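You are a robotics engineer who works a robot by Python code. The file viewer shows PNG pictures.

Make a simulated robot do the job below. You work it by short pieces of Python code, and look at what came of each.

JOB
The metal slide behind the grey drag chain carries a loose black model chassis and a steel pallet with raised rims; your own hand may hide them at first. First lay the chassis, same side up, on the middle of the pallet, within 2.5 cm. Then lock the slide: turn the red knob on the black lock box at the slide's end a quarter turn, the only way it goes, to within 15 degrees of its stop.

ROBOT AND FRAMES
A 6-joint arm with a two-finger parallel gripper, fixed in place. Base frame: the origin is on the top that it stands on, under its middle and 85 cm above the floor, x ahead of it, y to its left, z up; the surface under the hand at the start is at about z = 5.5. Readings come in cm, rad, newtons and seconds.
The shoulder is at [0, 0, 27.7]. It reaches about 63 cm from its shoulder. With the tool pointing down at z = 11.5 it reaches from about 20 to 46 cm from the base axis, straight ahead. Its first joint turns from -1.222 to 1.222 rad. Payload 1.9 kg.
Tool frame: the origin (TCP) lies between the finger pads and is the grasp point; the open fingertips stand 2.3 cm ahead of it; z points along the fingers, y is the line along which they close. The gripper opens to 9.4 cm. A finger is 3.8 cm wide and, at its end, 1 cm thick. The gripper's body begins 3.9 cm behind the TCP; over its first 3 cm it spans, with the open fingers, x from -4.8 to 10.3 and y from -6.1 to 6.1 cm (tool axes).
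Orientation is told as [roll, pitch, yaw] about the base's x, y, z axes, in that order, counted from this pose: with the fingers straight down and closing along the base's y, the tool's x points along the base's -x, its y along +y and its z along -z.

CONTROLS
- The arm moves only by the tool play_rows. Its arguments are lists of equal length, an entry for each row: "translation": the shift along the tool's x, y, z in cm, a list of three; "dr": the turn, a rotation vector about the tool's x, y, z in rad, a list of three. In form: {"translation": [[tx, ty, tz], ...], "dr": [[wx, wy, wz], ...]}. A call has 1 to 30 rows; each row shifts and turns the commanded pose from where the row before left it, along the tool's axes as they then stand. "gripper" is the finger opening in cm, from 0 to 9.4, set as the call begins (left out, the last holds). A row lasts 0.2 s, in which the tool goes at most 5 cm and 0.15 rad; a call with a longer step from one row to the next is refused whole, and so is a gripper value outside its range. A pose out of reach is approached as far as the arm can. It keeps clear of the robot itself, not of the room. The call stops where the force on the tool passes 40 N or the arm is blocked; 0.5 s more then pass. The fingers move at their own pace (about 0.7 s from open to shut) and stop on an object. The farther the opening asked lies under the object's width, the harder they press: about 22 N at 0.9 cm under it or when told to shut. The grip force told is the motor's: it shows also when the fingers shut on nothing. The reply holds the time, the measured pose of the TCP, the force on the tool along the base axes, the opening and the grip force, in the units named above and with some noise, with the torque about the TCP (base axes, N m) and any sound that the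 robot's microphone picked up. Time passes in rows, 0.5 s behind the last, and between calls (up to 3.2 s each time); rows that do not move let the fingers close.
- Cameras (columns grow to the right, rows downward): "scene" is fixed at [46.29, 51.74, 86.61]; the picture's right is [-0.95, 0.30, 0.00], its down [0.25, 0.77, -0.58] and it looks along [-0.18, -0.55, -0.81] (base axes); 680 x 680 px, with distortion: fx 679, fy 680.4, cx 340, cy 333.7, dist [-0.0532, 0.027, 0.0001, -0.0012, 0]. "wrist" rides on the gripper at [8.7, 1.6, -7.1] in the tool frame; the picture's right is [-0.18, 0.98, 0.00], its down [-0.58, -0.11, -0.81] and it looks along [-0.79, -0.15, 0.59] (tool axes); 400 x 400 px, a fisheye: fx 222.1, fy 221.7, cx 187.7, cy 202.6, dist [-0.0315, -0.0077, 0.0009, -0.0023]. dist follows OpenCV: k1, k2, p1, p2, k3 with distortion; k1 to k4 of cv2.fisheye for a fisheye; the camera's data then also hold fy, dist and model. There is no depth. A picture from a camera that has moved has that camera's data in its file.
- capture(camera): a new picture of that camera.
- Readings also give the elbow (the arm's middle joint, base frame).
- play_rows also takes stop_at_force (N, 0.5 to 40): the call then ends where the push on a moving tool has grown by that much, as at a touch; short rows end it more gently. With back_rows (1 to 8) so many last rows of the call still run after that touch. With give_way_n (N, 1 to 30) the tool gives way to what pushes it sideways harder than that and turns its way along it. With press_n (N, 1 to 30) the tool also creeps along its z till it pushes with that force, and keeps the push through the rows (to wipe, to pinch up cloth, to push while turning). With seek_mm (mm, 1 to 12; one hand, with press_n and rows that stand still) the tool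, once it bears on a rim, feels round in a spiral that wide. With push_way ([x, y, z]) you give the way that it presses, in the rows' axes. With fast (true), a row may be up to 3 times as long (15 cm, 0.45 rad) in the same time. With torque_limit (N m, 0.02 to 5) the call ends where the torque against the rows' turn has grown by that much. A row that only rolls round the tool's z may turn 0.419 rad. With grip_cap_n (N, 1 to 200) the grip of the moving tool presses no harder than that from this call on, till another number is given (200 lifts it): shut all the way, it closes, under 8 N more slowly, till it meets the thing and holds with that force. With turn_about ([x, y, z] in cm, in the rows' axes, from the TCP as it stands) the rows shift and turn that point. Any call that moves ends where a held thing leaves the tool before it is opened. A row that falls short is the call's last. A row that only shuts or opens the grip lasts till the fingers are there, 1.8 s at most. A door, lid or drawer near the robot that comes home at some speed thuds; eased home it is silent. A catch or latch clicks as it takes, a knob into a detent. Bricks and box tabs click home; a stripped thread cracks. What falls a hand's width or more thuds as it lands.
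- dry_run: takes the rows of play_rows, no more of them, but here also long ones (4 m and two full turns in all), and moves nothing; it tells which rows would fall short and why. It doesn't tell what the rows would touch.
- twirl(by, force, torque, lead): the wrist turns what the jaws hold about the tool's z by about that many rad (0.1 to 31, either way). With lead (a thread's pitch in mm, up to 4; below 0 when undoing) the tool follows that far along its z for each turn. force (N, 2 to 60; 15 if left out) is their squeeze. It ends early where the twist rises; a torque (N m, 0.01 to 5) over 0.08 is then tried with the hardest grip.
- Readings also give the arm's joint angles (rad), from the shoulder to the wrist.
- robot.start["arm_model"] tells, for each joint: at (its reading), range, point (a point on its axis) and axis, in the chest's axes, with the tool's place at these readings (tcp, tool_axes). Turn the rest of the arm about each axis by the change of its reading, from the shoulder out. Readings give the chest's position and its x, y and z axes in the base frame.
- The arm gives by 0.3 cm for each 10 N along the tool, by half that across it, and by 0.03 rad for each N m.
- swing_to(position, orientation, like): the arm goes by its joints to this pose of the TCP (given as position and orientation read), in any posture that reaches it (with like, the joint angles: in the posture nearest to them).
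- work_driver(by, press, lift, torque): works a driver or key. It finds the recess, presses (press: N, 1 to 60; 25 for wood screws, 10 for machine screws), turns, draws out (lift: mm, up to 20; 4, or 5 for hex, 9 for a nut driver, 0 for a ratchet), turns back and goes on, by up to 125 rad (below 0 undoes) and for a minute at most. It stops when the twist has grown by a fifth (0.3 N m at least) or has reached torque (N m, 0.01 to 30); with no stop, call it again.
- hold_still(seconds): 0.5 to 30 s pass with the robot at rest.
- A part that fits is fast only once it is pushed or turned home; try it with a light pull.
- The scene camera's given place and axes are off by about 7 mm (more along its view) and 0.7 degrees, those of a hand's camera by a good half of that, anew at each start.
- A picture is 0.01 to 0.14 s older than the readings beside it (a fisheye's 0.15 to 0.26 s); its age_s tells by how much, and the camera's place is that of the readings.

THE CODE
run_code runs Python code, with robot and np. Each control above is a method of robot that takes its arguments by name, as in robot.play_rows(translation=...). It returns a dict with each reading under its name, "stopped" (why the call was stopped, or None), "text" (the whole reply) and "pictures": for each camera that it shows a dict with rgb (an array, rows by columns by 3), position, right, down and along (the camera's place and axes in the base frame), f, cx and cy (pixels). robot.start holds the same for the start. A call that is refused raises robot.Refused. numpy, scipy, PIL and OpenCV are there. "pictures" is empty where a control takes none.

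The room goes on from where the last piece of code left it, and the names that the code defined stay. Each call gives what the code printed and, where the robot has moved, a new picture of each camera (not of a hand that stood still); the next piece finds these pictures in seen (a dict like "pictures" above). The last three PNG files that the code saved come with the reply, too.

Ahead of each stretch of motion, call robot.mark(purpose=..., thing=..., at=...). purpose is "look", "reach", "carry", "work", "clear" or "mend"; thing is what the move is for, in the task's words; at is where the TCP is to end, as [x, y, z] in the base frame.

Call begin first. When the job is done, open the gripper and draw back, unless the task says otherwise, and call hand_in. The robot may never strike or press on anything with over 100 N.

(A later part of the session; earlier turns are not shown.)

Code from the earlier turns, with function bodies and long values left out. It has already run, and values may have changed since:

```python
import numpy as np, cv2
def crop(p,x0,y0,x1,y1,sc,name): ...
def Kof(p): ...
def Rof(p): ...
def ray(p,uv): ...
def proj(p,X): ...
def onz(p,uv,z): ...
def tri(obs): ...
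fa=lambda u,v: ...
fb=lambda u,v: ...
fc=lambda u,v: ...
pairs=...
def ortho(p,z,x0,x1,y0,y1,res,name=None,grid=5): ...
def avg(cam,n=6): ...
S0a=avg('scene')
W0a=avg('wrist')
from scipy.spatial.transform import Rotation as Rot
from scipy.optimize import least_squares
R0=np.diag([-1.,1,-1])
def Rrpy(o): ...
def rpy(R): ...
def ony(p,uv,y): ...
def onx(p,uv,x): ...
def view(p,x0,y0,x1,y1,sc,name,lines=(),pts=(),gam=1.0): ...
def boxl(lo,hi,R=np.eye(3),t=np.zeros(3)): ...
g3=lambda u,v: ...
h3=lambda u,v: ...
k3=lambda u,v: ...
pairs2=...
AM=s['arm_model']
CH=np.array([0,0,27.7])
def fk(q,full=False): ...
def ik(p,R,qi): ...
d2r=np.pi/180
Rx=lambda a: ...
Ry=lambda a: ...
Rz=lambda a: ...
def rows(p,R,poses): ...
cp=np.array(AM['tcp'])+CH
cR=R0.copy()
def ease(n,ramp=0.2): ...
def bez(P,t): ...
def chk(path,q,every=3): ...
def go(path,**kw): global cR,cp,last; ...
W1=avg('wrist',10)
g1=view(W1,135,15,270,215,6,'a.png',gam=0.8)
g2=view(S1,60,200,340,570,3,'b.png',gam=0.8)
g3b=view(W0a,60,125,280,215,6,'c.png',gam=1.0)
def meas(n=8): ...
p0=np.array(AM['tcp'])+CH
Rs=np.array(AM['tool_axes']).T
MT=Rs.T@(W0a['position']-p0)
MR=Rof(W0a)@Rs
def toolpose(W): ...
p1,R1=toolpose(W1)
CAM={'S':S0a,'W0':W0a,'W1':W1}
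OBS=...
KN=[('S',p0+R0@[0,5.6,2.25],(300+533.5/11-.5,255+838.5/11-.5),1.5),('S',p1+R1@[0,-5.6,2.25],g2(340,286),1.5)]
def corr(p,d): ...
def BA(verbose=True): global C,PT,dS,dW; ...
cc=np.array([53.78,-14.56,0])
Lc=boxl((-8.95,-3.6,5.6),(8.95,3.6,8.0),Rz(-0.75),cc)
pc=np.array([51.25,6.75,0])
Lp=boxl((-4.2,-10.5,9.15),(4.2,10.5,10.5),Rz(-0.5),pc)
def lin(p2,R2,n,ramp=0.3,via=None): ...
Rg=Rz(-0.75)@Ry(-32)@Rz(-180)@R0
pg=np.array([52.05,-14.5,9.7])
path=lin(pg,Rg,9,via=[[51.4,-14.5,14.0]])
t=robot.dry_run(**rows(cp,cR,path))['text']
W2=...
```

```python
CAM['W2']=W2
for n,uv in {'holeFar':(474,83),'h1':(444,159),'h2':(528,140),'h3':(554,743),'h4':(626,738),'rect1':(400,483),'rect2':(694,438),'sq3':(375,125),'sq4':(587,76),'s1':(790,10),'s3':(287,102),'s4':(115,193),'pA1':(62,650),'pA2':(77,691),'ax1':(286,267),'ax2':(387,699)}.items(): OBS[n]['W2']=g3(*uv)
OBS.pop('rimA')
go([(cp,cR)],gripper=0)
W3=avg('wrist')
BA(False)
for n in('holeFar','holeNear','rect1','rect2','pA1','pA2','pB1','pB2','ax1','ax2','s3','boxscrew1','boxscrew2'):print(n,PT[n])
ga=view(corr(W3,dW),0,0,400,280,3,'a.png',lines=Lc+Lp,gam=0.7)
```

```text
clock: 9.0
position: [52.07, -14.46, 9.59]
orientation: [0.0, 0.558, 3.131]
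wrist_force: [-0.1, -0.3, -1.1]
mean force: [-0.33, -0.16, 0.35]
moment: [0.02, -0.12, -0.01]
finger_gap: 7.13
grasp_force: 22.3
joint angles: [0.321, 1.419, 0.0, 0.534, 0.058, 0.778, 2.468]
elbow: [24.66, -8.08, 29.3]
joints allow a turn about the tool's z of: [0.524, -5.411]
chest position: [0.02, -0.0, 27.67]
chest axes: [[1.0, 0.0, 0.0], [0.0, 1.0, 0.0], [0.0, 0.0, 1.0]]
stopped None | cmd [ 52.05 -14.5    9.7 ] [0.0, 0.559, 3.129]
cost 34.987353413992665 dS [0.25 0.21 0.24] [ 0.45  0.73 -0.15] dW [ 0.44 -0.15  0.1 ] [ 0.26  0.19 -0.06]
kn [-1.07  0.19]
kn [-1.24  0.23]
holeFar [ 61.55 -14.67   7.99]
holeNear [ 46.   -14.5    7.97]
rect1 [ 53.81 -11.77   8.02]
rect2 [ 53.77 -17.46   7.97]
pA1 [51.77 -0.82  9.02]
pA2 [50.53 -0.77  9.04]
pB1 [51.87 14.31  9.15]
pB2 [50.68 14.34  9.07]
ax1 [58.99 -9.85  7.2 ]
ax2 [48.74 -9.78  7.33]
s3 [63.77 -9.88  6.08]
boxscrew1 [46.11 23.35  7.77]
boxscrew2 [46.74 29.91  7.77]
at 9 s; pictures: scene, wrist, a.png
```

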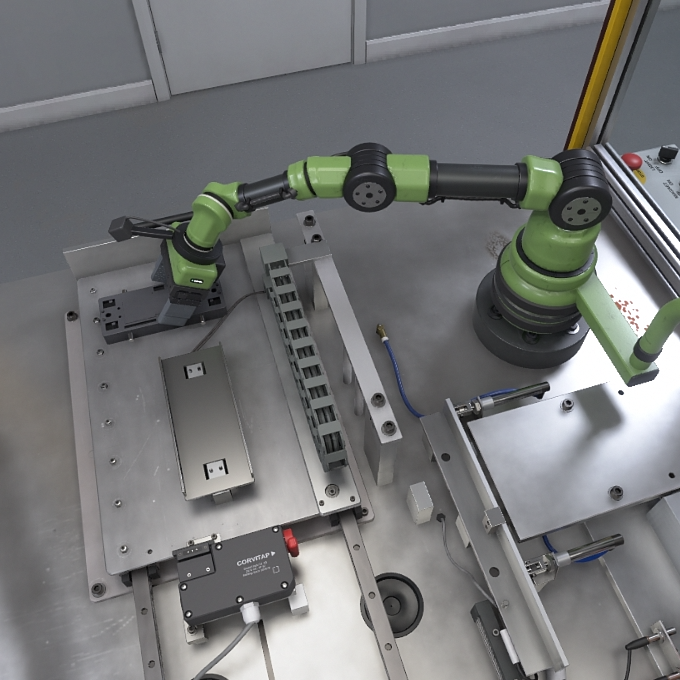

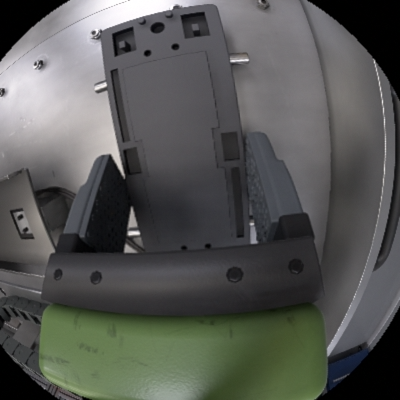

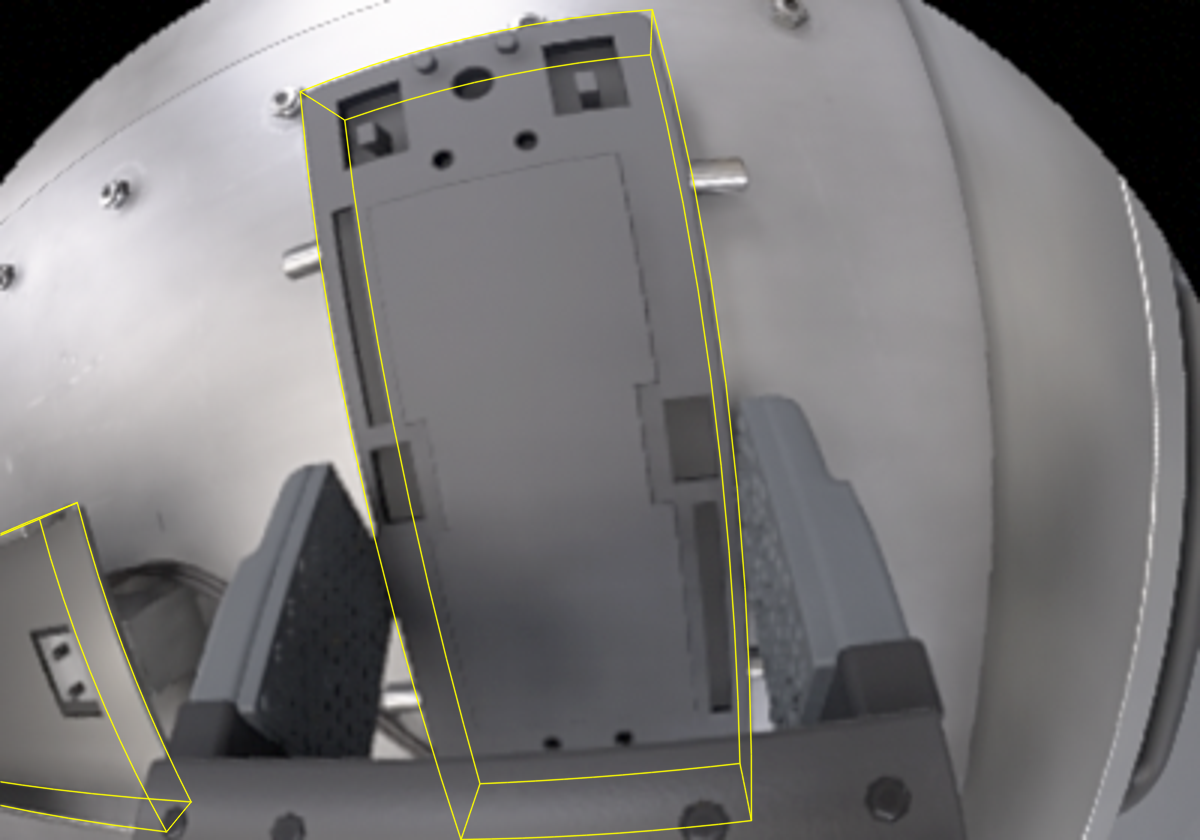

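```python
oc=cR.T@(np.array([53.78,-14.523,5.8])-cp);Rc=cR.T@Rz(-0.75)
def chas(p,R): return p+R@oc,R@Rc
phi=17
Rcf=Rz(-0.5)@Ry(-phi)@Rz(90);Rf=Rcf@Rc.T
ccf=np.array([47.75+3.6*np.cos(phi*d2r),6.85,9.15+3.6*np.sin(phi*d2r)]);pf=ccf-Rf@oc
Wp=lambda p,R:p-16.7*R[:,2]
print(pf,np.linalg.norm(Wp(pf,Rf)-CH))
ph=pf+[-0.1,0,2.6]
Wa,Wb=Wp(cp,cR),Wp(ph,Rf)
w=Rot.from_matrix(Rf@cR.T).as_rotvec()
ss=lambda t:(lambda u:u*u*(3-2*u))(np.clip(t,0,1))
path=[]
N=24
for i in range(1,N+1):
    t=i/N;u=ss((t-0.17)/0.8)
    z=Wa[2]+(32.3-Wa[2])*ss(t/0.42)+(Wb[2]-32.3)*ss((t-0.6)/0.4)
    az=(1-u)*np.arctan2(Wa[1],Wa[0])+u*np.arctan2(Wb[1],Wb[0]);d=(1-u)*np.linalg.norm(Wa-CH)+u*np.linalg.norm(Wb-CH)
    r=np.sqrt(d*d-(z-27.7)**2);R=Rot.from_rotvec(w*u).as_matrix()@cR
    path.append((np.array([r*np.cos(az),r*np.sin(az),z])+16.7*R[:,2],R))
cor=np.array([[a,b,0] for a in(-9,9) for b in(-3.6,3.6)])
for p,R in path[::2]+[path[-1]]:
    c,Q=chas(p,R);K=cor@Q.T+c;print(c,K.min(0),K.max(0))
chk(path,np.array(last['joint angles']))
print(robot.dry_run(**rows(cp,cR,path+[(pf,Rf)]))['text'])
```

```text
[50.04  5.13 13.93] 45.9676561380395
[ 53.8  -14.53   6.03] [ 44.75 -18.25   6.03] [ 62.84 -10.81   6.03]
[ 53.89 -14.56   7.6 ] [ 44.84 -18.28   7.6 ] [ 62.94 -10.84   7.6 ]
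[ 53.99 -14.42   9.99] [ 44.98 -18.05   9.97] [ 62.99 -10.8   10.  ]
[ 54.32 -13.12  12.51] [ 45.05 -17.47  12.33] [63.59 -8.78 12.68]
[ 54.75 -10.73  14.34] [ 45.16 -16.38  13.89] [64.34 -5.07 14.79]
[55.09 -7.59 14.86] [ 45.45 -14.75  14.11] [64.73 -0.43 15.62]
[55.02 -4.06 15.07] [ 45.84 -12.55  14.05] [64.19  4.43 16.09]
[54.41 -0.58 15.17] [46.26 -9.95 13.98] [62.57  8.79 16.35]
[53.45  2.45 14.81] [46.71 -7.23 13.58] [60.18 12.13 16.03]
[52.37  4.76 14.11] [47.13 -4.78 12.93] [57.62 14.3  15.29]
[51.5   6.24 13.36] [47.43 -2.99 12.26] [55.57 15.47 14.46]
[51.1   6.84 12.87] [47.57 -2.19 11.82] [54.63 15.87 13.92]
[51.09  6.85 12.8 ] [47.57 -2.18 11.75] [54.61 15.88 13.86]
0 [ 52.07 -14.51   9.93] [0.32 1.42 0.   0.53 0.06 0.78 2.47] 0.0 W 45.69
3 [ 52.19 -14.55  12.63] [0.32 1.36 0.   0.53 0.02 0.85 2.47] 0.0 W 45.69
6 [ 52.53 -13.21  16.38] [0.31 1.28 0.   0.53 0.02 0.95 2.36] 0.0 W 45.71
9 [53.09 -9.64 18.55] [0.27 1.24 0.   0.52 0.1  1.03 2.08] 0.0 W 45.75
12 [53.18 -4.92 18.82] [0.21 1.25 0.   0.5  0.2  1.11 1.7 ] 0.0 W 45.8
15 [52.31 -0.28 18.77] [0.16 1.26 0.   0.48 0.24 1.24 1.33] 0.0 W 45.85
18 [51.    3.18 17.83] [0.11 1.29 0.   0.47 0.24 1.35 1.02] 0.0 W 45.9
21 [50.04  4.95 16.8 ] [0.08 1.31 0.   0.46 0.23 1.41 0.84] 0.0 W 45.93
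23 [49.94  5.13 16.53] [0.08 1.32 0.   0.46 0.23 1.41 0.82] 0.0 W 45.93
every row is in reach
at 9 s; pictures: scene, wrist
```

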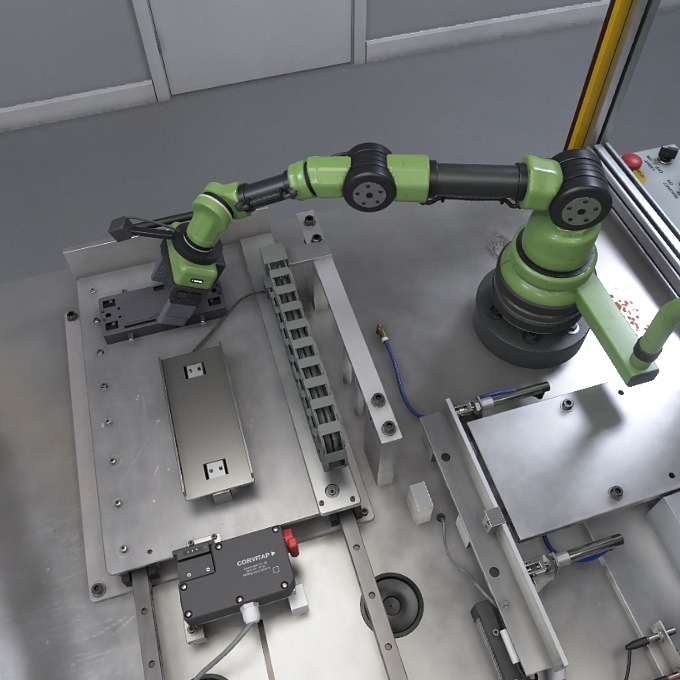

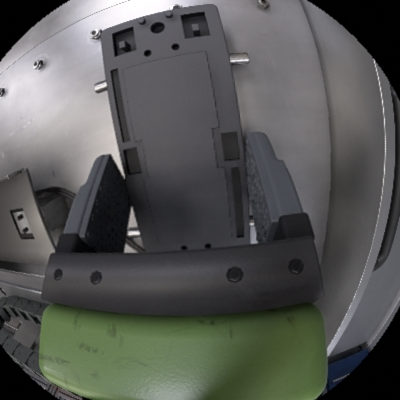

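```python
robot.mark(purpose='carry',thing='black model chassis to the middle of the steel pallet',at=pf.round(1).tolist())
go(path)
W4=avg('wrist');S4=avg('scene')
c,Q=chas(cp,cR);Lc=boxl((-8.9,-3.6,0),(8.9,3.6,2.2),Q,c)
ga=view(corr(W4,dW),0,0,400,280,3,'a.png',lines=Lc+Lp,gam=0.7)
gb=view(corr(S4,dS),130,300,310,570,4,'b.png',lines=Lc,gam=0.8)
```

```text
clock: 14.2
position: [49.83, 5.13, 16.47]
orientation: [0.35, 0.531, -1.396]
wrist_force: [0.6, 0.0, -1.7]
moment: [-0.05, -0.01, 0.02]
finger_gap: 7.13
grasp_force: 22.2
joint angles: [0.08, 1.311, 0.0, 0.478, 0.239, 1.395, 0.817]
elbow: [25.4, -1.93, 31.95]
joints allow a turn about the tool's z of: [2.094, -3.84]
chest position: [0.02, -0.0, 27.67]
chest axes: [[1.0, 0.0, 0.0], [0.0, 1.0, 0.0], [0.0, 0.0, 1.0]]
stopped None | cmd [49.94  5.13 16.53] [0.346, 0.531, -1.399]
at 14 s; pictures: scene, wrist, a.png, b.png
```

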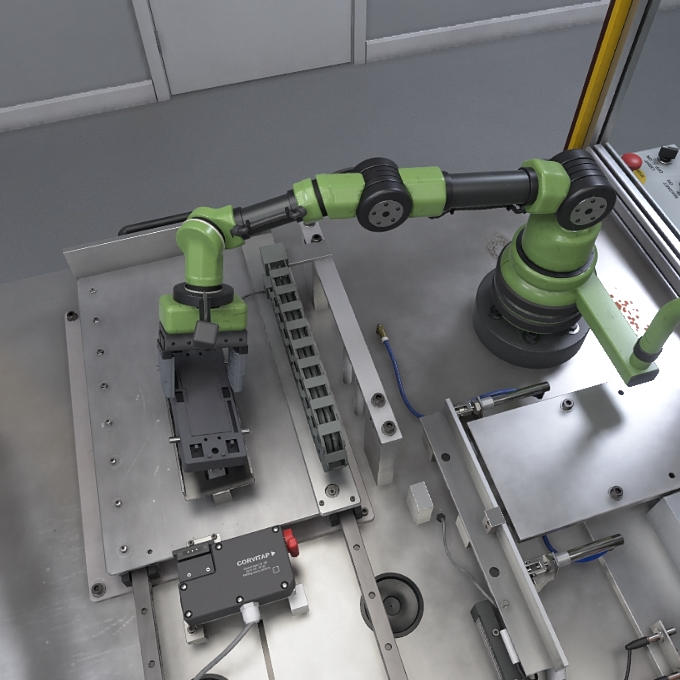

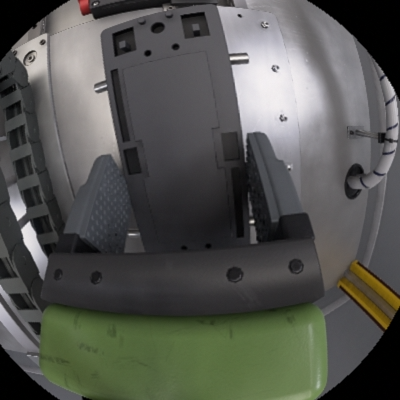

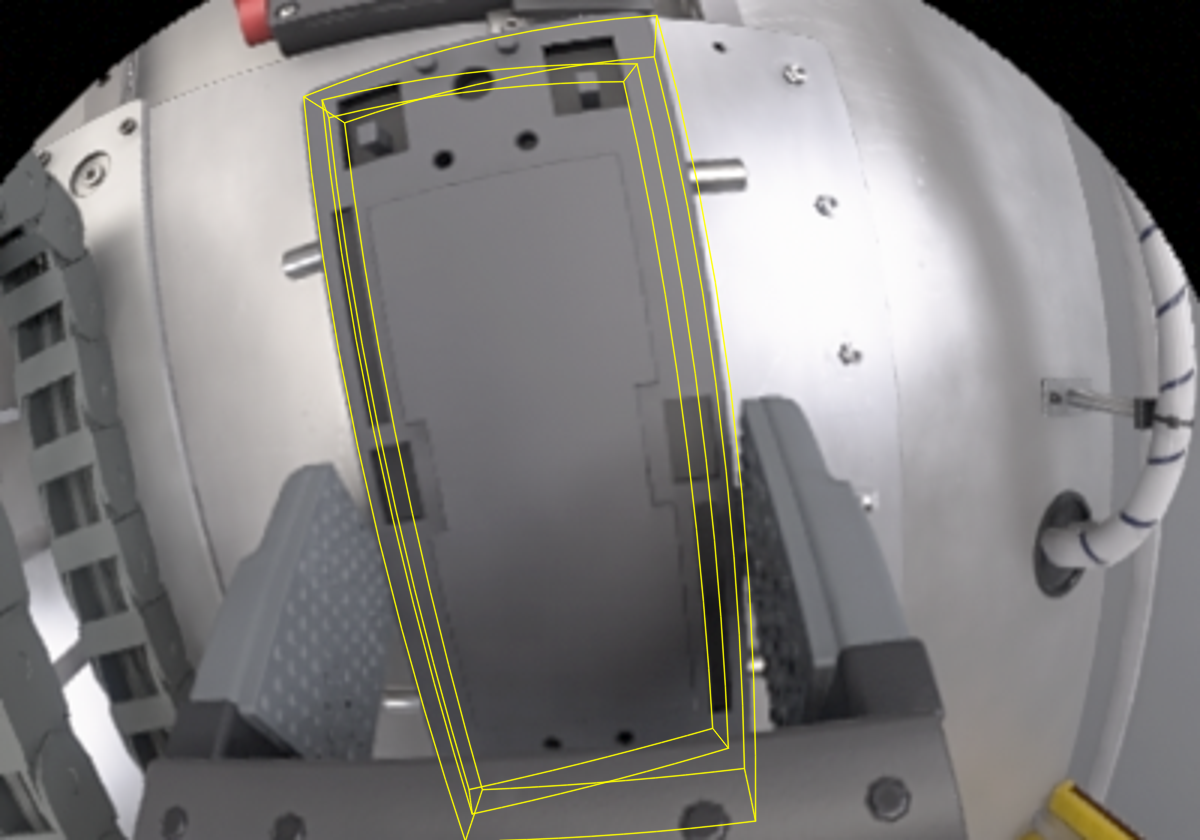

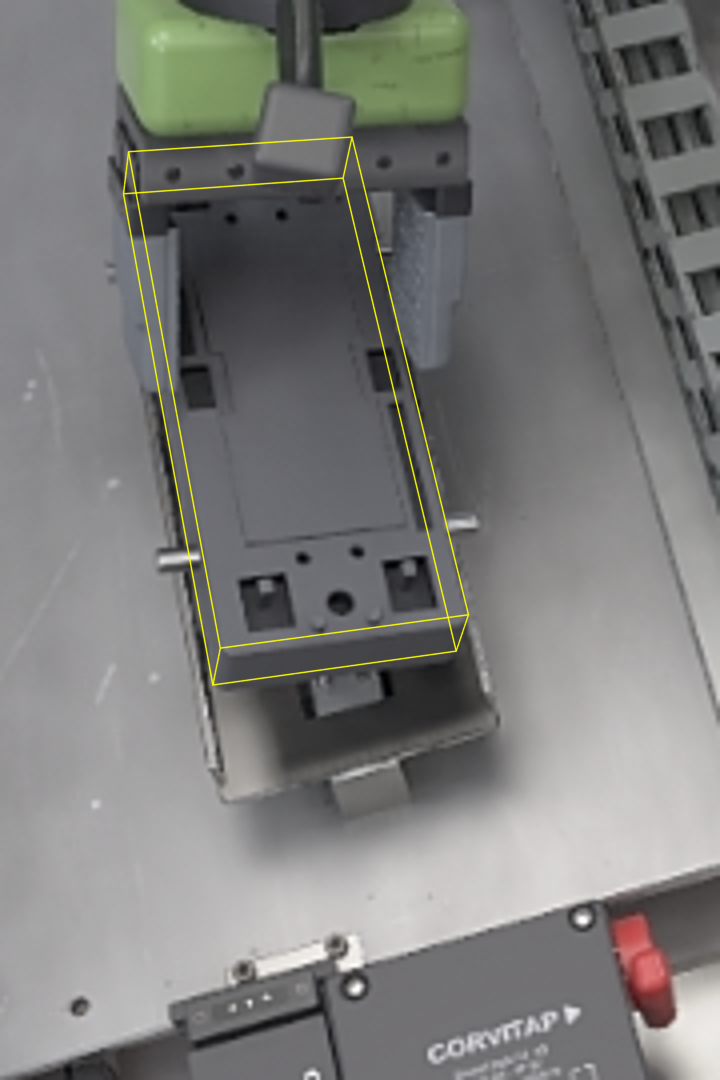

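```python
CAM['W4']=W4
for n,uv in {'s7':(826,205),'s6':(850,354),'s5':(868,502),'boxscrew1':(287,11),'small':(44,158)}.items(): OBS[n]['W4']=g3(*uv)
OBS['s8']={'S':g2(193,1048),'W4':g3(795,75)};OBS['hole8']={'S':g2(269,1055),'W4':g3(719,47)}
OBS['small2']={'S':g2(784,909),'W4':g3(128,126)};OBS['big']={'S':g2(816,873),'W4':g3(91,173)}
BA(False)
for n in('pA1','pA2','pB1','pB2','s8','hole8','small2','boxscrew1','boxscrew2'):print(n,PT[n])
c,Q=chas(cp,cR)
for n,uv in {'holeFar':(341,602),'h1':(357,551),'h2':(303,558),'h3':(281,214),'h4':(231,218),'rect1':(383,370),'rect2':(198,387)}.items():
    loc=Rz(0.75)@(PT[n]-(PT['holeFar']+PT['holeNear'])/2);loc[2]=2.2
    X=c+Q@loc;print(n,X,onz(C['S'],gb(*uv),X[2])-X)
ortho(C['S'],10.5,45,57.5,-6,20,0.025,'a.png',grid=1);
```

```text
cost 46.228198302919964 dS [0.35 0.25 0.18] [ 0.41  0.78 -0.03] dW [ 0.45 -0.2   0.09] [ 0.24  0.14 -0.03]
kn [-1.38  0.12]
kn [-1.11 -0.07]
pA1 [51.78 -0.81  8.94]
pA2 [50.54 -0.77  8.96]
pB1 [51.84 14.33  9.06]
pB2 [50.66 14.36  8.98]
s8 [64.07 19.69  5.84]
hole8 [61.18 20.81  5.61]
small2 [39.88 21.37  6.43]
boxscrew1 [46.06 23.34  7.6 ]
boxscrew2 [46.67 29.94  7.67]
holeFar [50.49 14.64 14.9 ] [-0.03  0.24  0.  ]
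h1 [49.71 13.07 14.66] [-0.    0.23 -0.  ]
h2 [51.24 13.05 15.13] [-0.02  0.25  0.  ]
h3 [49.66  0.66 14.68] [ 0.01  0.27 -0.  ]
h4 [51.19  0.66 15.15] [-0.01  0.26  0.  ]
rect1 [47.75  6.87 14.08] [-0.01  0.29 -0.  ]
rect2 [53.2   6.86 15.75] [-0.06  0.22  0.  ]
at 14 s; pictures: a.png
```

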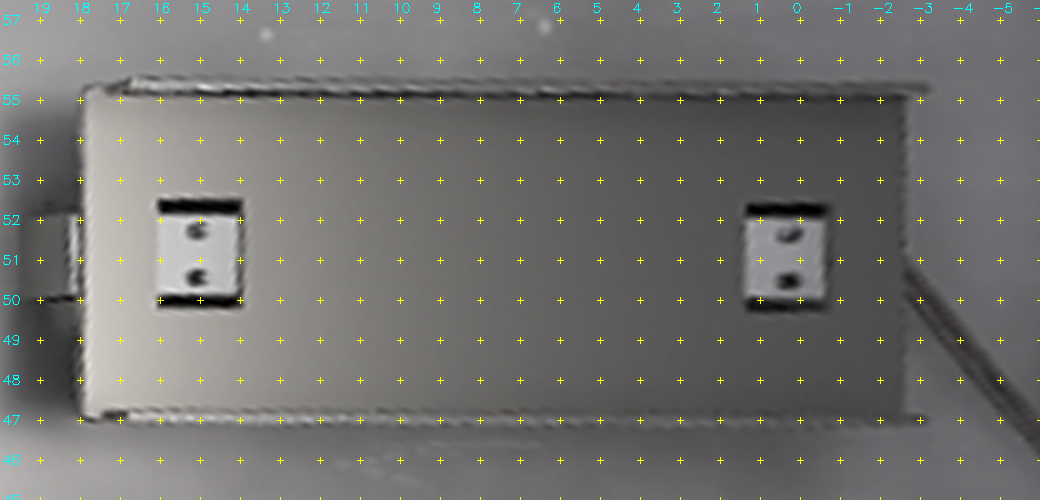

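```python
tgt=pf+[0,-0.1,-0.45]
fr=np.cumsum([.45,.45,.45,.35,.25,.2,.15,.15,.15,.15,.15,.15]);fr/=fr[-1]
path=[(cp+(tgt-cp)*f,cR) for f in fr]
pprev=cp.copy()
go(path,stop_at_force=3)
print(fk(np.array(last['joint angles']))[0])
W5=avg('wrist');S5=avg('scene')
gb=view(corr(S5,dS),130,300,310,570,4,'b.png',gam=0.8)
```

```text
clock: 16.0
position: [49.78, 5.02, 14.8]
orientation: [0.349, 0.535, -1.398]
wrist_force: [-0.5, -0.7, -1.5]
moment: [0.02, 0.07, 0.01]
finger_gap: 7.13
grasp_force: 21.4
joint angles: [0.084, 1.337, 0.0, 0.503, 0.269, 1.347, 0.801]
elbow: [25.25, -1.9, 31.24]
joints allow a turn about the tool's z of: [2.094, -3.665]
chest position: [0.02, -0.0, 27.67]
chest axes: [[1.0, 0.0, 0.0], [0.0, 1.0, 0.0], [0.0, 0.0, 1.0]]
stopped in row 6: the force on the tool changed by as much as was asked; the commanded pose now lies on the row's line, as far along as the tool got
stopped stopped in row 6: the force on the tool changed by as much as was asked; the commanded pose now lies on the row's line, as far along as the tool got | cmd [50.04  5.03 13.48] [0.346, 0.531, -1.399]
[49.87  5.01 14.75]
at 16 s; pictures: scene, wrist, b.png
```

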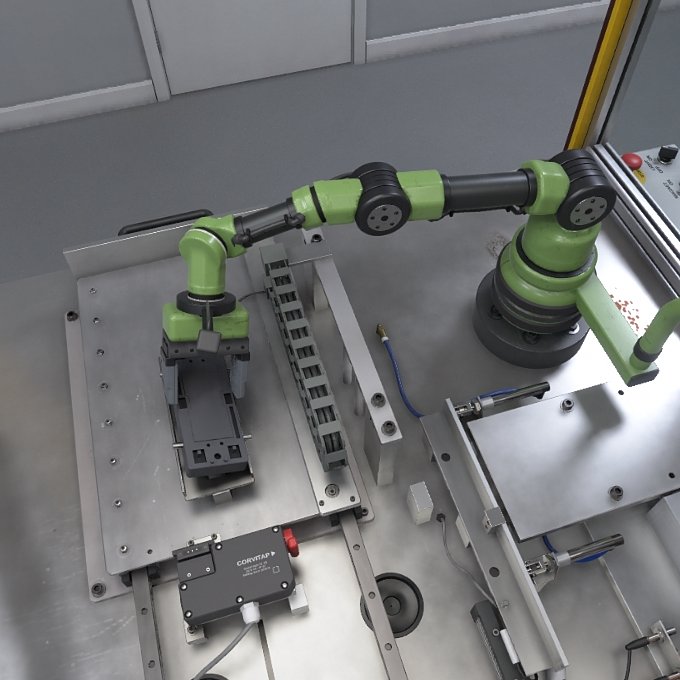

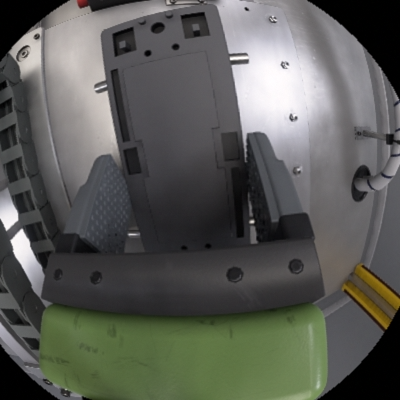

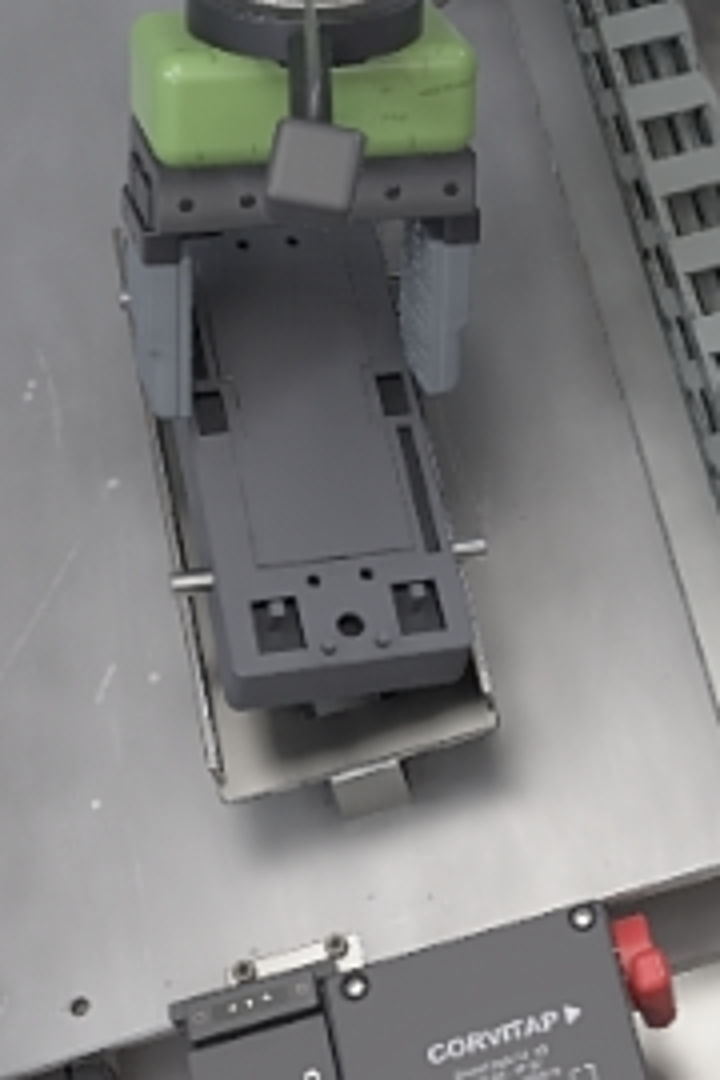

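```python
f_=(pprev[2]-14.77)/(pprev[2]-tgt[2]);cp=pprev+(tgt-pprev)*f_;print(cp)
c,Q=chas(cp,cR)
LOC={}
for n,uv in {'holeFar':(351,625),'h1':(366,574),'h2':(313,580),'h3':(292,241),'h4':(243,245),'rect1':(393,395),'rect2':(210,413)}.items():
    loc=Rz(0.75)@(PT[n]-(PT['holeFar']+PT['holeNear'])/2);loc[2]=2.2;LOC[n]=loc
    X=c+Q@loc;print(n,X,onz(C['S'],gb(*uv),X[2])-X)
print(cor@Q.T+c)
for sy in(1,-1): print('finger corner',cp+cR@[-1.8,sy*3.57,2.25],cp+cR@[-1.8,sy*4.57,2.25])
```

```text
[49.99  5.07 14.77]
holeFar [50.54 14.59 13.14] [-0.11  0.2  -0.  ]
h1 [49.76 13.01 12.9 ] [-0.08  0.16  0.  ]
h2 [51.3  12.99 13.37] [-0.09  0.15 -0.  ]
h3 [49.71  0.6  12.92] [-0.11  0.21 -0.  ]
h4 [51.25  0.6  13.39] [-0.13  0.21 -0.  ]
rect1 [47.81  6.81 12.32] [-0.14  0.23 -0.  ]
rect2 [53.26  6.8  13.99] [-0.14  0.18 -0.  ]
[[54.51 -2.24 12.09]
 [47.63 -2.18  9.99]
 [54.67 15.76 12.09]
 [47.79 15.82  9.99]]
finger corner [54.24  4.7  13.08] [55.2   4.69 13.37]
finger corner [47.41  4.76 10.99] [46.46  4.77 10.7 ]
at 16 s; pictures: none, as the robot has not moved
```

```python
robot.mark(purpose='carry',thing='black model chassis, eased down between the pallet rims',at=cp.round(1).tolist())
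go([(cp,cR)],gripper=7.5)
W6=avg('wrist');S6=avg('scene')
Lc=boxl((-8.9,-3.6,0),(8.9,3.6,2.2),Rz(89.5),np.array([51.2,6.9,9.1]))
gb=view(corr(S6,dS),130,300,310,570,4,'b.png',lines=Lc,gam=0.8)
ga=view(corr(W6,dW),0,0,400,280,3,'a.png',lines=Lc,gam=0.7)
```

```text
clock: 16.6
position: [49.93, 5.15, 14.76]
orientation: [0.346, 0.533, -1.396]
wrist_force: [0.5, 0.1, -0.6]
mean force: [0.3, -0.14, -0.12]
moment: [-0.01, -0.01, 0.01]
finger_gap: 7.45
grasp_force: 0.1
joint angles: [0.082, 1.34, 0.0, 0.496, 0.265, 1.351, 0.805]
elbow: [25.5, -1.95, 30.99]
joints allow a turn about the tool's z of: [2.094, -3.665]
chest position: [0.02, -0.0, 27.67]
chest axes: [[1.0, 0.0, 0.0], [0.0, 1.0, 0.0], [0.0, 0.0, 1.0]]
stopped None | cmd [49.99  5.07 14.77] [0.346, 0.531, -1.399]
at 17 s; pictures: scene, wrist, b.png, a.png
```

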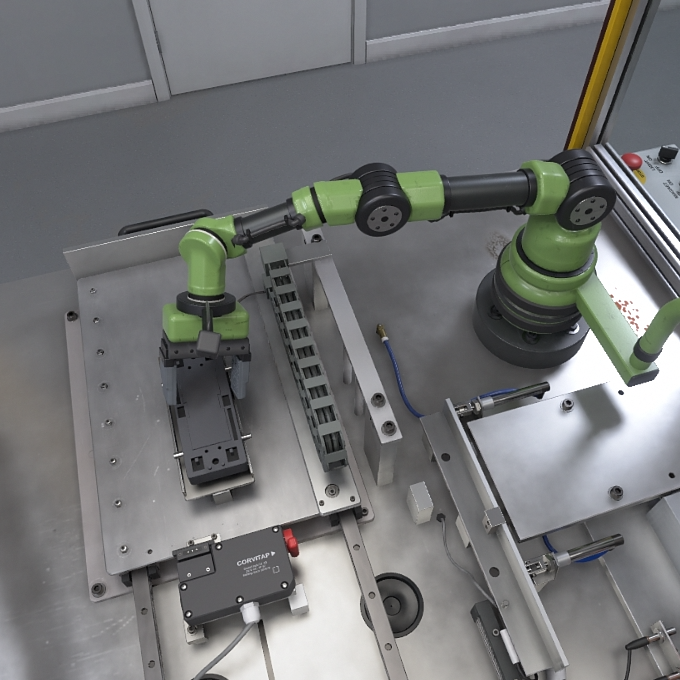

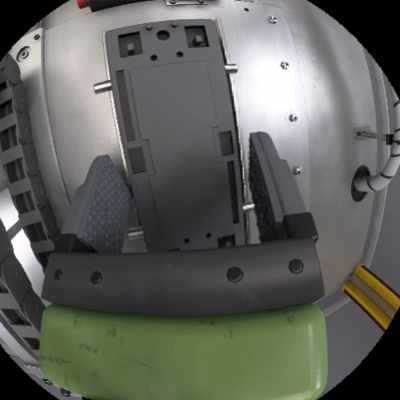

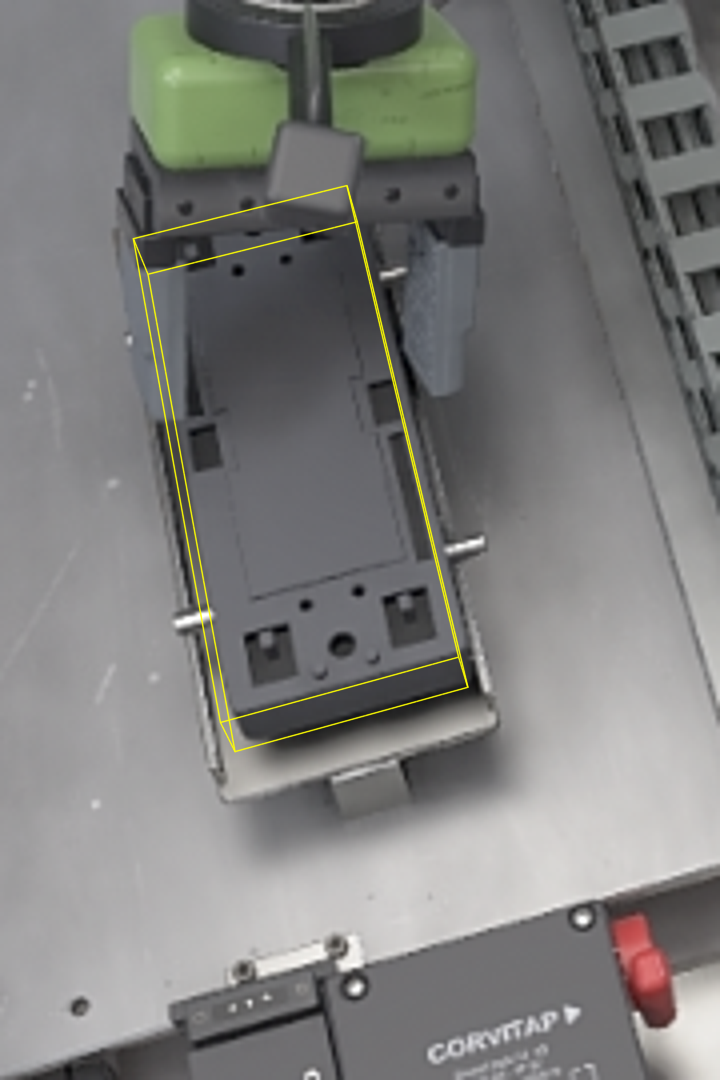

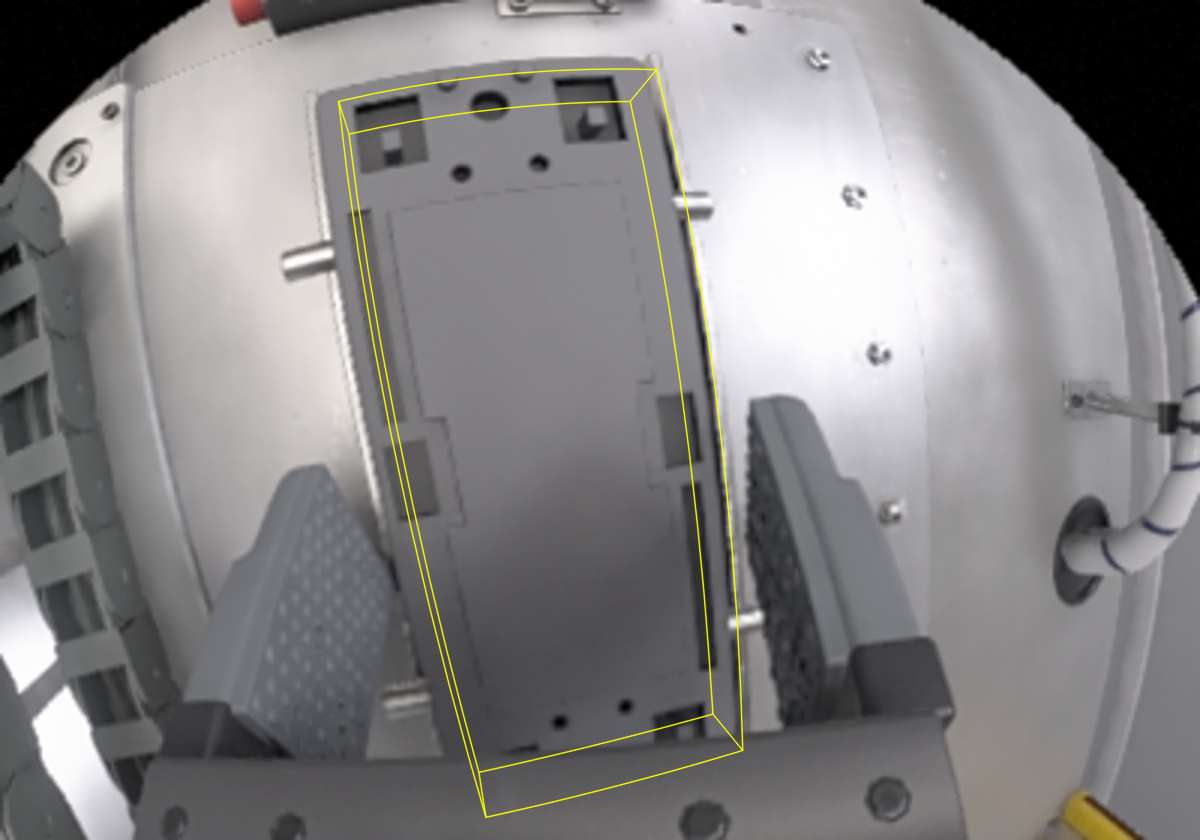

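```python
CAM['W6']=W6
for n,uv in {'s8':(819,59),'s7':(854,196),'s6':(879,354),'s5':(891,512),'hole8':(740,29),'small2':(110,111),'big':(71,162)}.items(): OBS[n]['W6']=g3(*uv)
for n,(a,b) in {'holeFar':((342,645),(490,105)),'h1':((358,591),(461,173)),'h2':((305,605),(539,163)),'h3':((286,259),(560,722)),'h4':((238,270),(625,707)),'rect1':((385,402),(412,480)),'rect2':((205,448),(679,430))}.items(): OBS['n_'+n]={'S':gb(*a),'W6':g3(*b)}
OBS['n_ax1']={'S':gb(485,543),'W6':g3(283,267)};OBS['n_ax2']={'S':gb(175,626),'W6':g3(711,205)}
OBS['rimC']={'S':g2(577,816),'W6':g3(311,93)};OBS['rimD']={'S':g2(369,877),'W6':g3(654,53)}
BA(False)
for n in PT:
    if n.startswith('n_') or n.startswith('rim') or n.startswith('pB'): print(n,PT[n])
```

```text
cost 51.27331598347177 dS [0.37 0.24 0.15] [0.42 0.79 0.04] dW [ 0.44 -0.22  0.1 ] [ 0.24  0.08 -0.01]
kn [-1.5   0.22]
kn [-1.1  -0.21]
pB1 [51.82 14.34  9.03]
pB2 [50.64 14.37  8.94]
rimB [46.92 -2.92 10.68]
n_holeFar [50.88 14.72 11.87]
n_h1 [50.05 13.14 11.87]
n_h2 [51.66 13.12 11.88]
n_h3 [49.99  0.48 11.5 ]
n_h4 [51.55  0.65 11.84]
n_rect1 [47.95  6.93 11.82]
n_rect2 [53.67  6.88 11.85]
n_ax1 [46.02 12.18 10.87]
n_ax2 [55.71 12.1  10.92]
rimC [47.06 16.73 10.45]
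rimD [55.42 16.78 10.38]
at 17 s; pictures: none, as the robot has not moved
```

```python
ka=lambda u,v:(260+(u+.5)/12-.5,505+(v+.5)/12-.5)
kb=lambda u,v:(275+(u+.5)/12-.5,85+(v+.5)/12-.5)
print('fin top',tri([(C['S'],ka(388,445)),(C['W0'],kb(418,380))]))
print('fin bot',tri([(C['S'],ka(450,610)),(C['W0'],kb(335,222))]))
for z in(5.5,6,6.5): print(z,'disc -y edge',onz(C['W4'],g3(246,44),z),onz(C['W4'],g3(272,38),z))
for z in(6.5,7): print(z,'disc S',onz(C['S'],ka(278,298),z),onz(C['S'],ka(372,280),z))
print('box edge',onz(C['S'],ka(250,250),7.7),onz(C['S'],ka(398,880),7.7),onz(C['W0'],kb(240,425),7.7),onz(C['W0'],kb(620,425),7.7))
print('plate edge',onz(C['S'],ka(400,190),5.55),onz(C['S'],ka(690,98),5.55))
def knobl(y0,z0,xa,xb,r,xc,xd,t,L1,L2,psi=0):
    th=np.linspace(0,2*np.pi,25)
    return [np.c_[0*th+x,y0+r*np.sin(th),z0+r*np.cos(th)] for x in(xa,xb)]+boxl((xc,-t,-L2),(xd,t,L1),Rx(-psi),np.array([0,y0,z0]))
Lk=knobl(24.9,6.0,45.3,44.3,1.6,43.7,44.8,0.5,2.0,2.0)
g=view(C['S'],270,515,315,570,16,'a.png',lines=Lk,gam=0.7)
g=view(C['W0'],285,95,325,130,20,'b.png',lines=Lk,gam=0.7)
g=view(C['S'],270,515,315,570,16,'c.png',gam=0.6)
```

```text
fin top (array([44.55, 25.53,  7.96]), [0.01, 0.01])
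fin bot (array([44.31, 25.97,  3.84]), [0.0, 0.0])
5.5 disc -y edge [44.17 23.69  5.5 ] [45.14 23.57  5.5 ]
6 disc -y edge [44.28 23.35  6.  ] [45.23 23.23  6.  ]
6.5 disc -y edge [44.38 23.    6.5 ] [45.31 22.89  6.5 ]
6.5 disc S [45.2  23.27  6.5 ] [44.25 23.37  6.5 ]
7 disc S [45.2  23.45  7.  ] [44.26 23.55  7.  ]
box edge [45.35 23.14  7.7 ] [45.54 29.51  7.7 ] [45.44 22.9   7.7 ] [45.49 29.37  7.7 ]
plate edge [43.72 22.2   5.55] [40.62 22.15  5.55]
at 17 s; pictures: a.png, b.png, c.png
```

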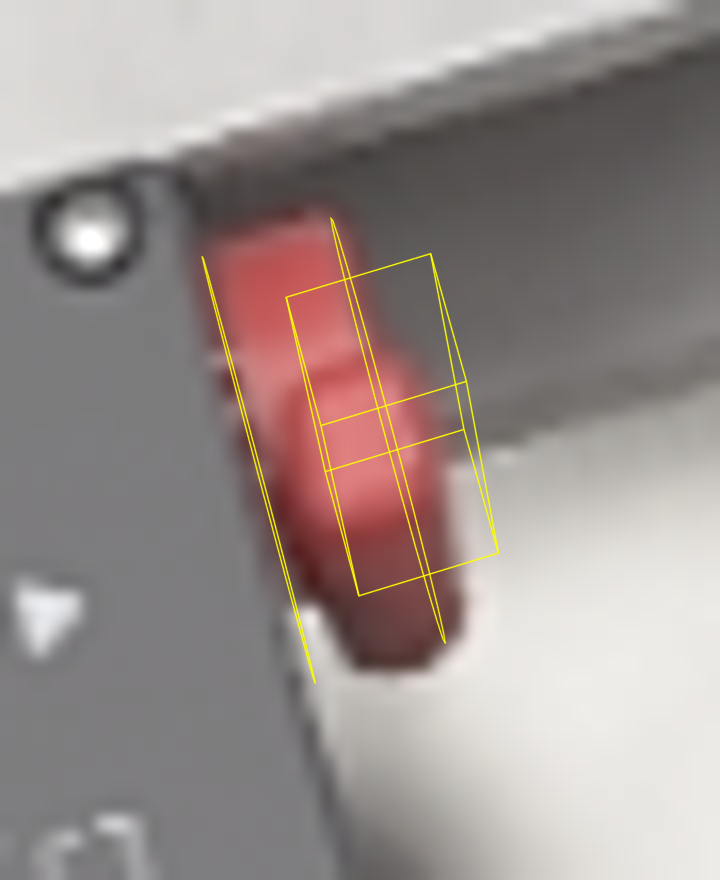

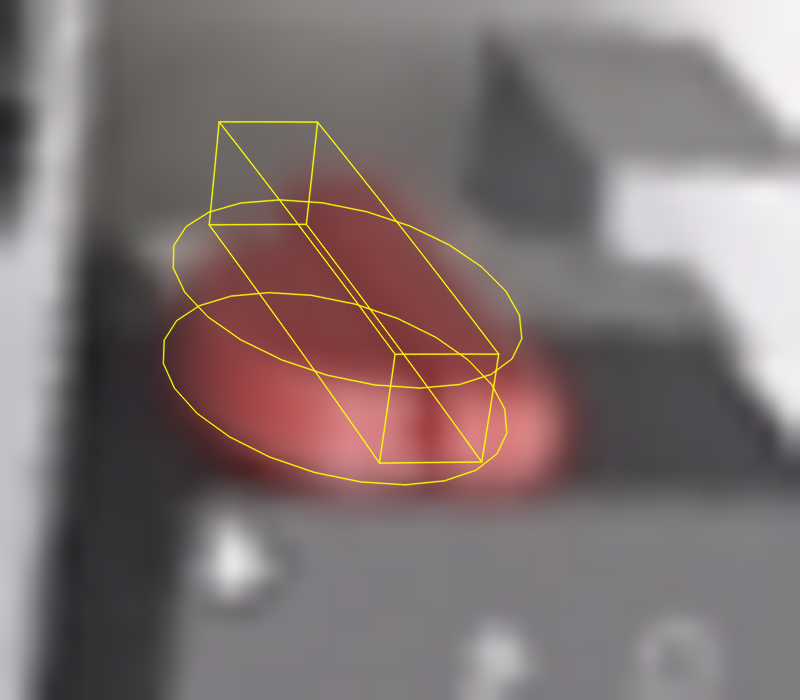

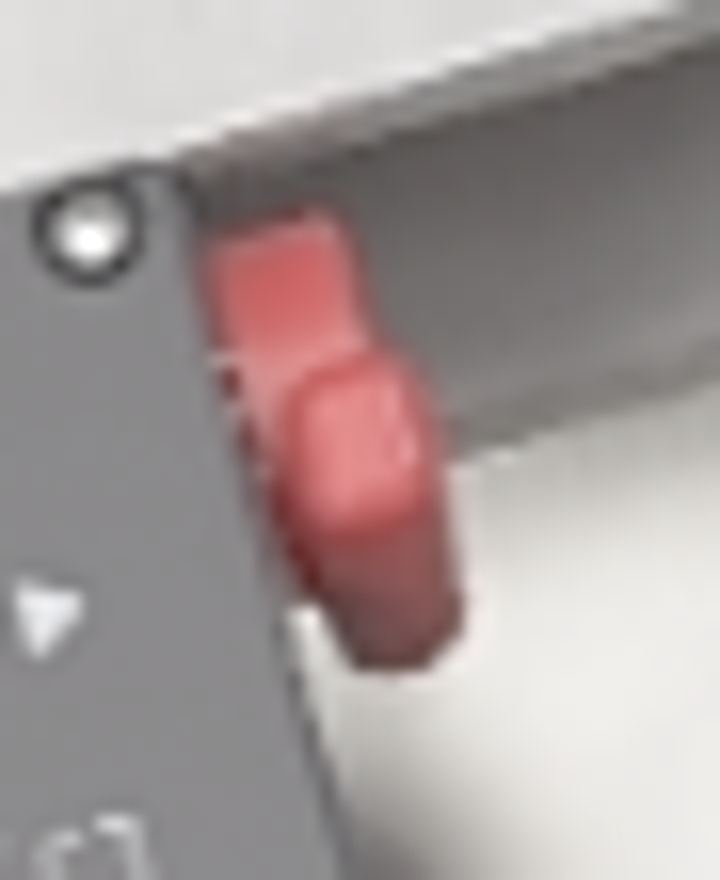

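```python
def handboxes(gap):
    g=gap/2
    return {'f+':((-1.9,g,0.4),(1.9,g+1.0,2.3)),'f-':((-1.9,-g-1.0,0.4),(1.9,-g,2.3)),'F+':((-2,g,-3.9),(2,g+1.45,0.4)),'F-':((-2,-g-1.45,-3.9),(2,-g,0.4)),
    'body':((-2.6,-5.2,-10.3),(2.6,5.2,-3.9)),'grey':((-4.9,-2.5,-10),(-2.5,2.5,-5.5)),'ring':((-3.6,-3.6,-12),(3.6,3.6,-10.3)),
    'cam':((8,0.2,-9.9),(11.8,3.5,-6.2)),'strut':((3,0,-12),(9,2.3,-8.3)),'wrist':((-3.5,-3.5,-21),(3.5,3.5,-12))}
def samp(lo,hi,d=0.5):
    a=[np.linspace(l,h,max(2,int((h-l)/d)+1)) for l,h in zip(lo,hi)];G=np.array(np.meshgrid(*a)).reshape(3,-1).T
    return G[((G==np.array(lo))|(G==np.array(hi))).any(1)]
OB={'chain':((34.9,-12,6),(38.8,5,18.3)),'chain2':((35,5,6),(38.9,14.6,17.1)),'bar':((29.3,-17,0),(32.1,20,15.7)),'plate':((35,-25,4.5),(66,22.2,5.6)),'strip':((35,-25,4.5),(40.4,22.3,6.4)),
'box':((45.35,22.6,3),(58.5,30.6,7.8)),'rail':((36.3,20,0),(38.3,70,3.5)),'blk':((26,21,0),(29,26,5.8)),'fix':((0,15,0),(24.5,50,14)),'chassis':((47.2,-2,9),(54.4,15.9,11.9)),'pallet':((46.9,-3.5,5),(55.5,17.3,10.5)),'foot':((44,28.5,0),(46.3,31,3.3))}
def sdbox(X,lo,hi):
    q=np.maximum(np.array(lo)-X,X-np.array(hi));return np.linalg.norm(np.maximum(q,0),axis=1)+np.minimum(q.max(1),0)
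def sdcurve(X):
    q=np.c_[np.abs(X[:,0]-37)-1.95,np.hypot(X[:,1]-14.6,X[:,2]-11.2)-5.2];return np.linalg.norm(np.maximum(q,0),axis=1)+np.minimum(q.max(1),0)
def clear(p,R,gap,n=3):
    out=[]
    for h,(lo,hi) in handboxes(gap).items():
        X=samp(lo,hi)@R.T+p
        out+=[(round(float(sdbox(X,*b).min()),1),h,o) for o,b in OB.items()]+[(round(float(sdcurve(X).min()),1),h,'curve')]
    out.sort();seen_=set();res=[]
    for d,h,o in out:
        if o not in seen_: seen_.add(o);res.append((d,h,o))
    return res[:n]
hl=lambda p,R,gap:sum([boxl(lo,hi,R,p) for lo,hi in handboxes(gap).values()],[])
th=np.linspace(0,np.pi,15)
Lo=sum([boxl(*OB[k]) for k in('chain2','bar','box','blk','foot','strip')],[])+[np.c_[0*th+x,14.6+5.2*np.sin(th),11.2+5.2*np.cos(th)] for x in(35.05,38.95)]
g=view(C['S'],160,100,470,660,2.4,'a.png',lines=hl(p0,R0,9.38)+Lo,gam=0.8)
g=view(C['W0'],0,0,400,260,3,'b.png',lines=Lo,gam=0.8)
Rk=Ry(-25)@R0;pk=np.array([40.7,25.8,14.0])
w=Rot.from_matrix(Rk@cR.T).as_rotvec()
path=[(bez([cp,cp+[-1.2,-0.5,8],[46,20,21.5],[40.5,26,21],pk],t),Rot.from_rotvec(w*ss((t-0.1)/0.85)).as_matrix()@cR) for t in ease(24,0.2)]
for p,R in path: print(p,clear(p,R,7.5))
chk(path,np.array(last['joint angles']))
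rw=rows(cp,cR,path);print(np.linalg.norm(rw['dr'],axis=1).max(),robot.dry_run(**rw)['text'])
```

```text
[49.97  5.06 14.94] [(-0.0, 'f-', 'chassis'), (0.4, 'f-', 'pallet'), (4.4, 'body', 'chain')]
[49.89  5.07 15.44] [(0.0, 'f-', 'chassis'), (0.9, 'f-', 'pallet'), (4.5, 'body', 'chain')]
[49.74  5.19 16.2 ] [(0.4, 'f-', 'chassis'), (1.7, 'f-', 'pallet'), (4.6, 'body', 'chain')]
[49.5   5.55 17.15] [(1.4, 'f-', 'chassis'), (2.7, 'f-', 'pallet'), (4.7, 'F-', 'chain')]
[49.16  6.31 18.18] [(2.5, 'f-', 'chassis'), (3.7, 'f-', 'pallet'), (4.7, 'F-', 'chain')]
[48.74  7.43 19.06] [(3.4, 'f-', 'chassis'), (4.6, 'F-', 'chain'), (4.6, 'f-', 'pallet')]
[48.26  8.78 19.74] [(4.1, 'f-', 'chassis'), (4.3, 'F-', 'chain2'), (4.5, 'F-', 'chain')]
[47.74 10.31 20.24] [(3.9, 'F-', 'chain2'), (4.6, 'f-', 'curve'), (4.7, 'F-', 'chain')]
[47.17 11.96 20.59] [(3.5, 'F-', 'chain2'), (3.9, 'f-', 'curve'), (5.1, 'f-', 'chassis')]
[46.55 13.67 20.79] [(3.0, 'F-', 'chain2'), (3.3, 'f-', 'curve'), (5.5, 'f-', 'chassis')]
[45.91 15.39 20.86] [(2.6, 'F-', 'chain2'), (2.8, 'f-', 'curve'), (5.8, 'f-', 'chassis')]
[45.24 17.07 20.8 ] [(2.3, 'F-', 'chain2'), (2.4, 'f-', 'curve'), (6.0, 'f-', 'chassis')]
[44.57 18.68 20.63] [(2.1, 'f-', 'curve'), (2.4, 'F-', 'chain2'), (6.1, 'f-', 'chassis')]
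[43.89 20.19 20.35] [(2.0, 'f-', 'curve'), (2.8, 'F-', 'chain2'), (6.2, 'f-', 'chassis')]
[43.23 21.55 19.96] [(1.9, 'f-', 'curve'), (3.3, 'F-', 'chain2'), (6.2, 'f-', 'chassis')]
[42.61 22.75 19.45] [(1.9, 'f-', 'curve'), (3.9, 'F-', 'chain2'), (6.4, 'f-', 'chassis')]
[42.04 23.77 18.81] [(2.0, 'f-', 'curve'), (4.5, 'F-', 'chain2'), (6.6, 'f-', 'chassis')]
[41.54 24.59 18.05] [(2.0, 'f-', 'curve'), (5.0, 'F-', 'chain2'), (6.5, 'cam', 'fix')]
[41.14 25.2  17.15] [(1.9, 'f-', 'curve'), (5.2, 'cam', 'fix'), (5.5, 'F-', 'chain2')]
[40.87 25.58 16.15] [(1.7, 'F-', 'curve'), (4.2, 'cam', 'fix'), (5.6, 'body', 'bar')]
[40.74 25.75 15.28] [(1.4, 'F-', 'curve'), (3.5, 'cam', 'fix'), (5.1, 'body', 'bar')]
[40.7  25.8  14.59] [(1.2, 'F-', 'curve'), (3.1, 'cam', 'fix'), (4.8, 'body', 'bar')]
[40.7  25.8  14.15] [(1.1, 'F-', 'curve'), (2.9, 'cam', 'fix'), (4.6, 'body', 'bar')]
[40.7 25.8 14. ] [(1.0, 'F-', 'curve'), (2.9, 'cam', 'fix'), (4.5, 'body', 'bar')]
0 [49.97  5.06 14.94] [0.08 1.35 0.   0.46 0.25 1.37 0.81] 0.0 W 45.91
3 [49.5   5.55 17.15] [0.07 1.25 0.   0.58 0.26 1.35 0.82] 0.0 W 45.5
6 [48.26  8.78 19.74] [-0.01  1.11  0.    0.74  0.23  1.28  0.81] 0.0 W 44.71
9 [46.55 13.67 20.79] [-0.17  1.03  0.    0.81  0.07  1.22  0.74] 0.0 W 44.27
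12 [44.57 18.68 20.63] [-0.36  1.    0.    0.85 -0.17  1.15  0.65] 0.0 W 43.95
15 [42.61 22.75 19.45] [-0.52  0.99  0.    0.92 -0.4   1.04  0.6 ] 0.0 W 43.43
18 [41.14 25.2  17.15] [-0.63  1.02  0.    1.01 -0.58  0.92  0.63] 0.0 W 42.74
21 [40.7  25.8  14.59] [-0.65  1.07  0.    1.04 -0.62  0.84  0.7 ] 0.0 W 42.44
23 [40.7 25.8 14. ] [-0.65  1.08  0.    1.04 -0.62  0.82  0.71] 0.0 W 42.42
0.15549456505509235 every row is in reach
at 17 s; pictures: scene, wrist, a.png, b.png
```

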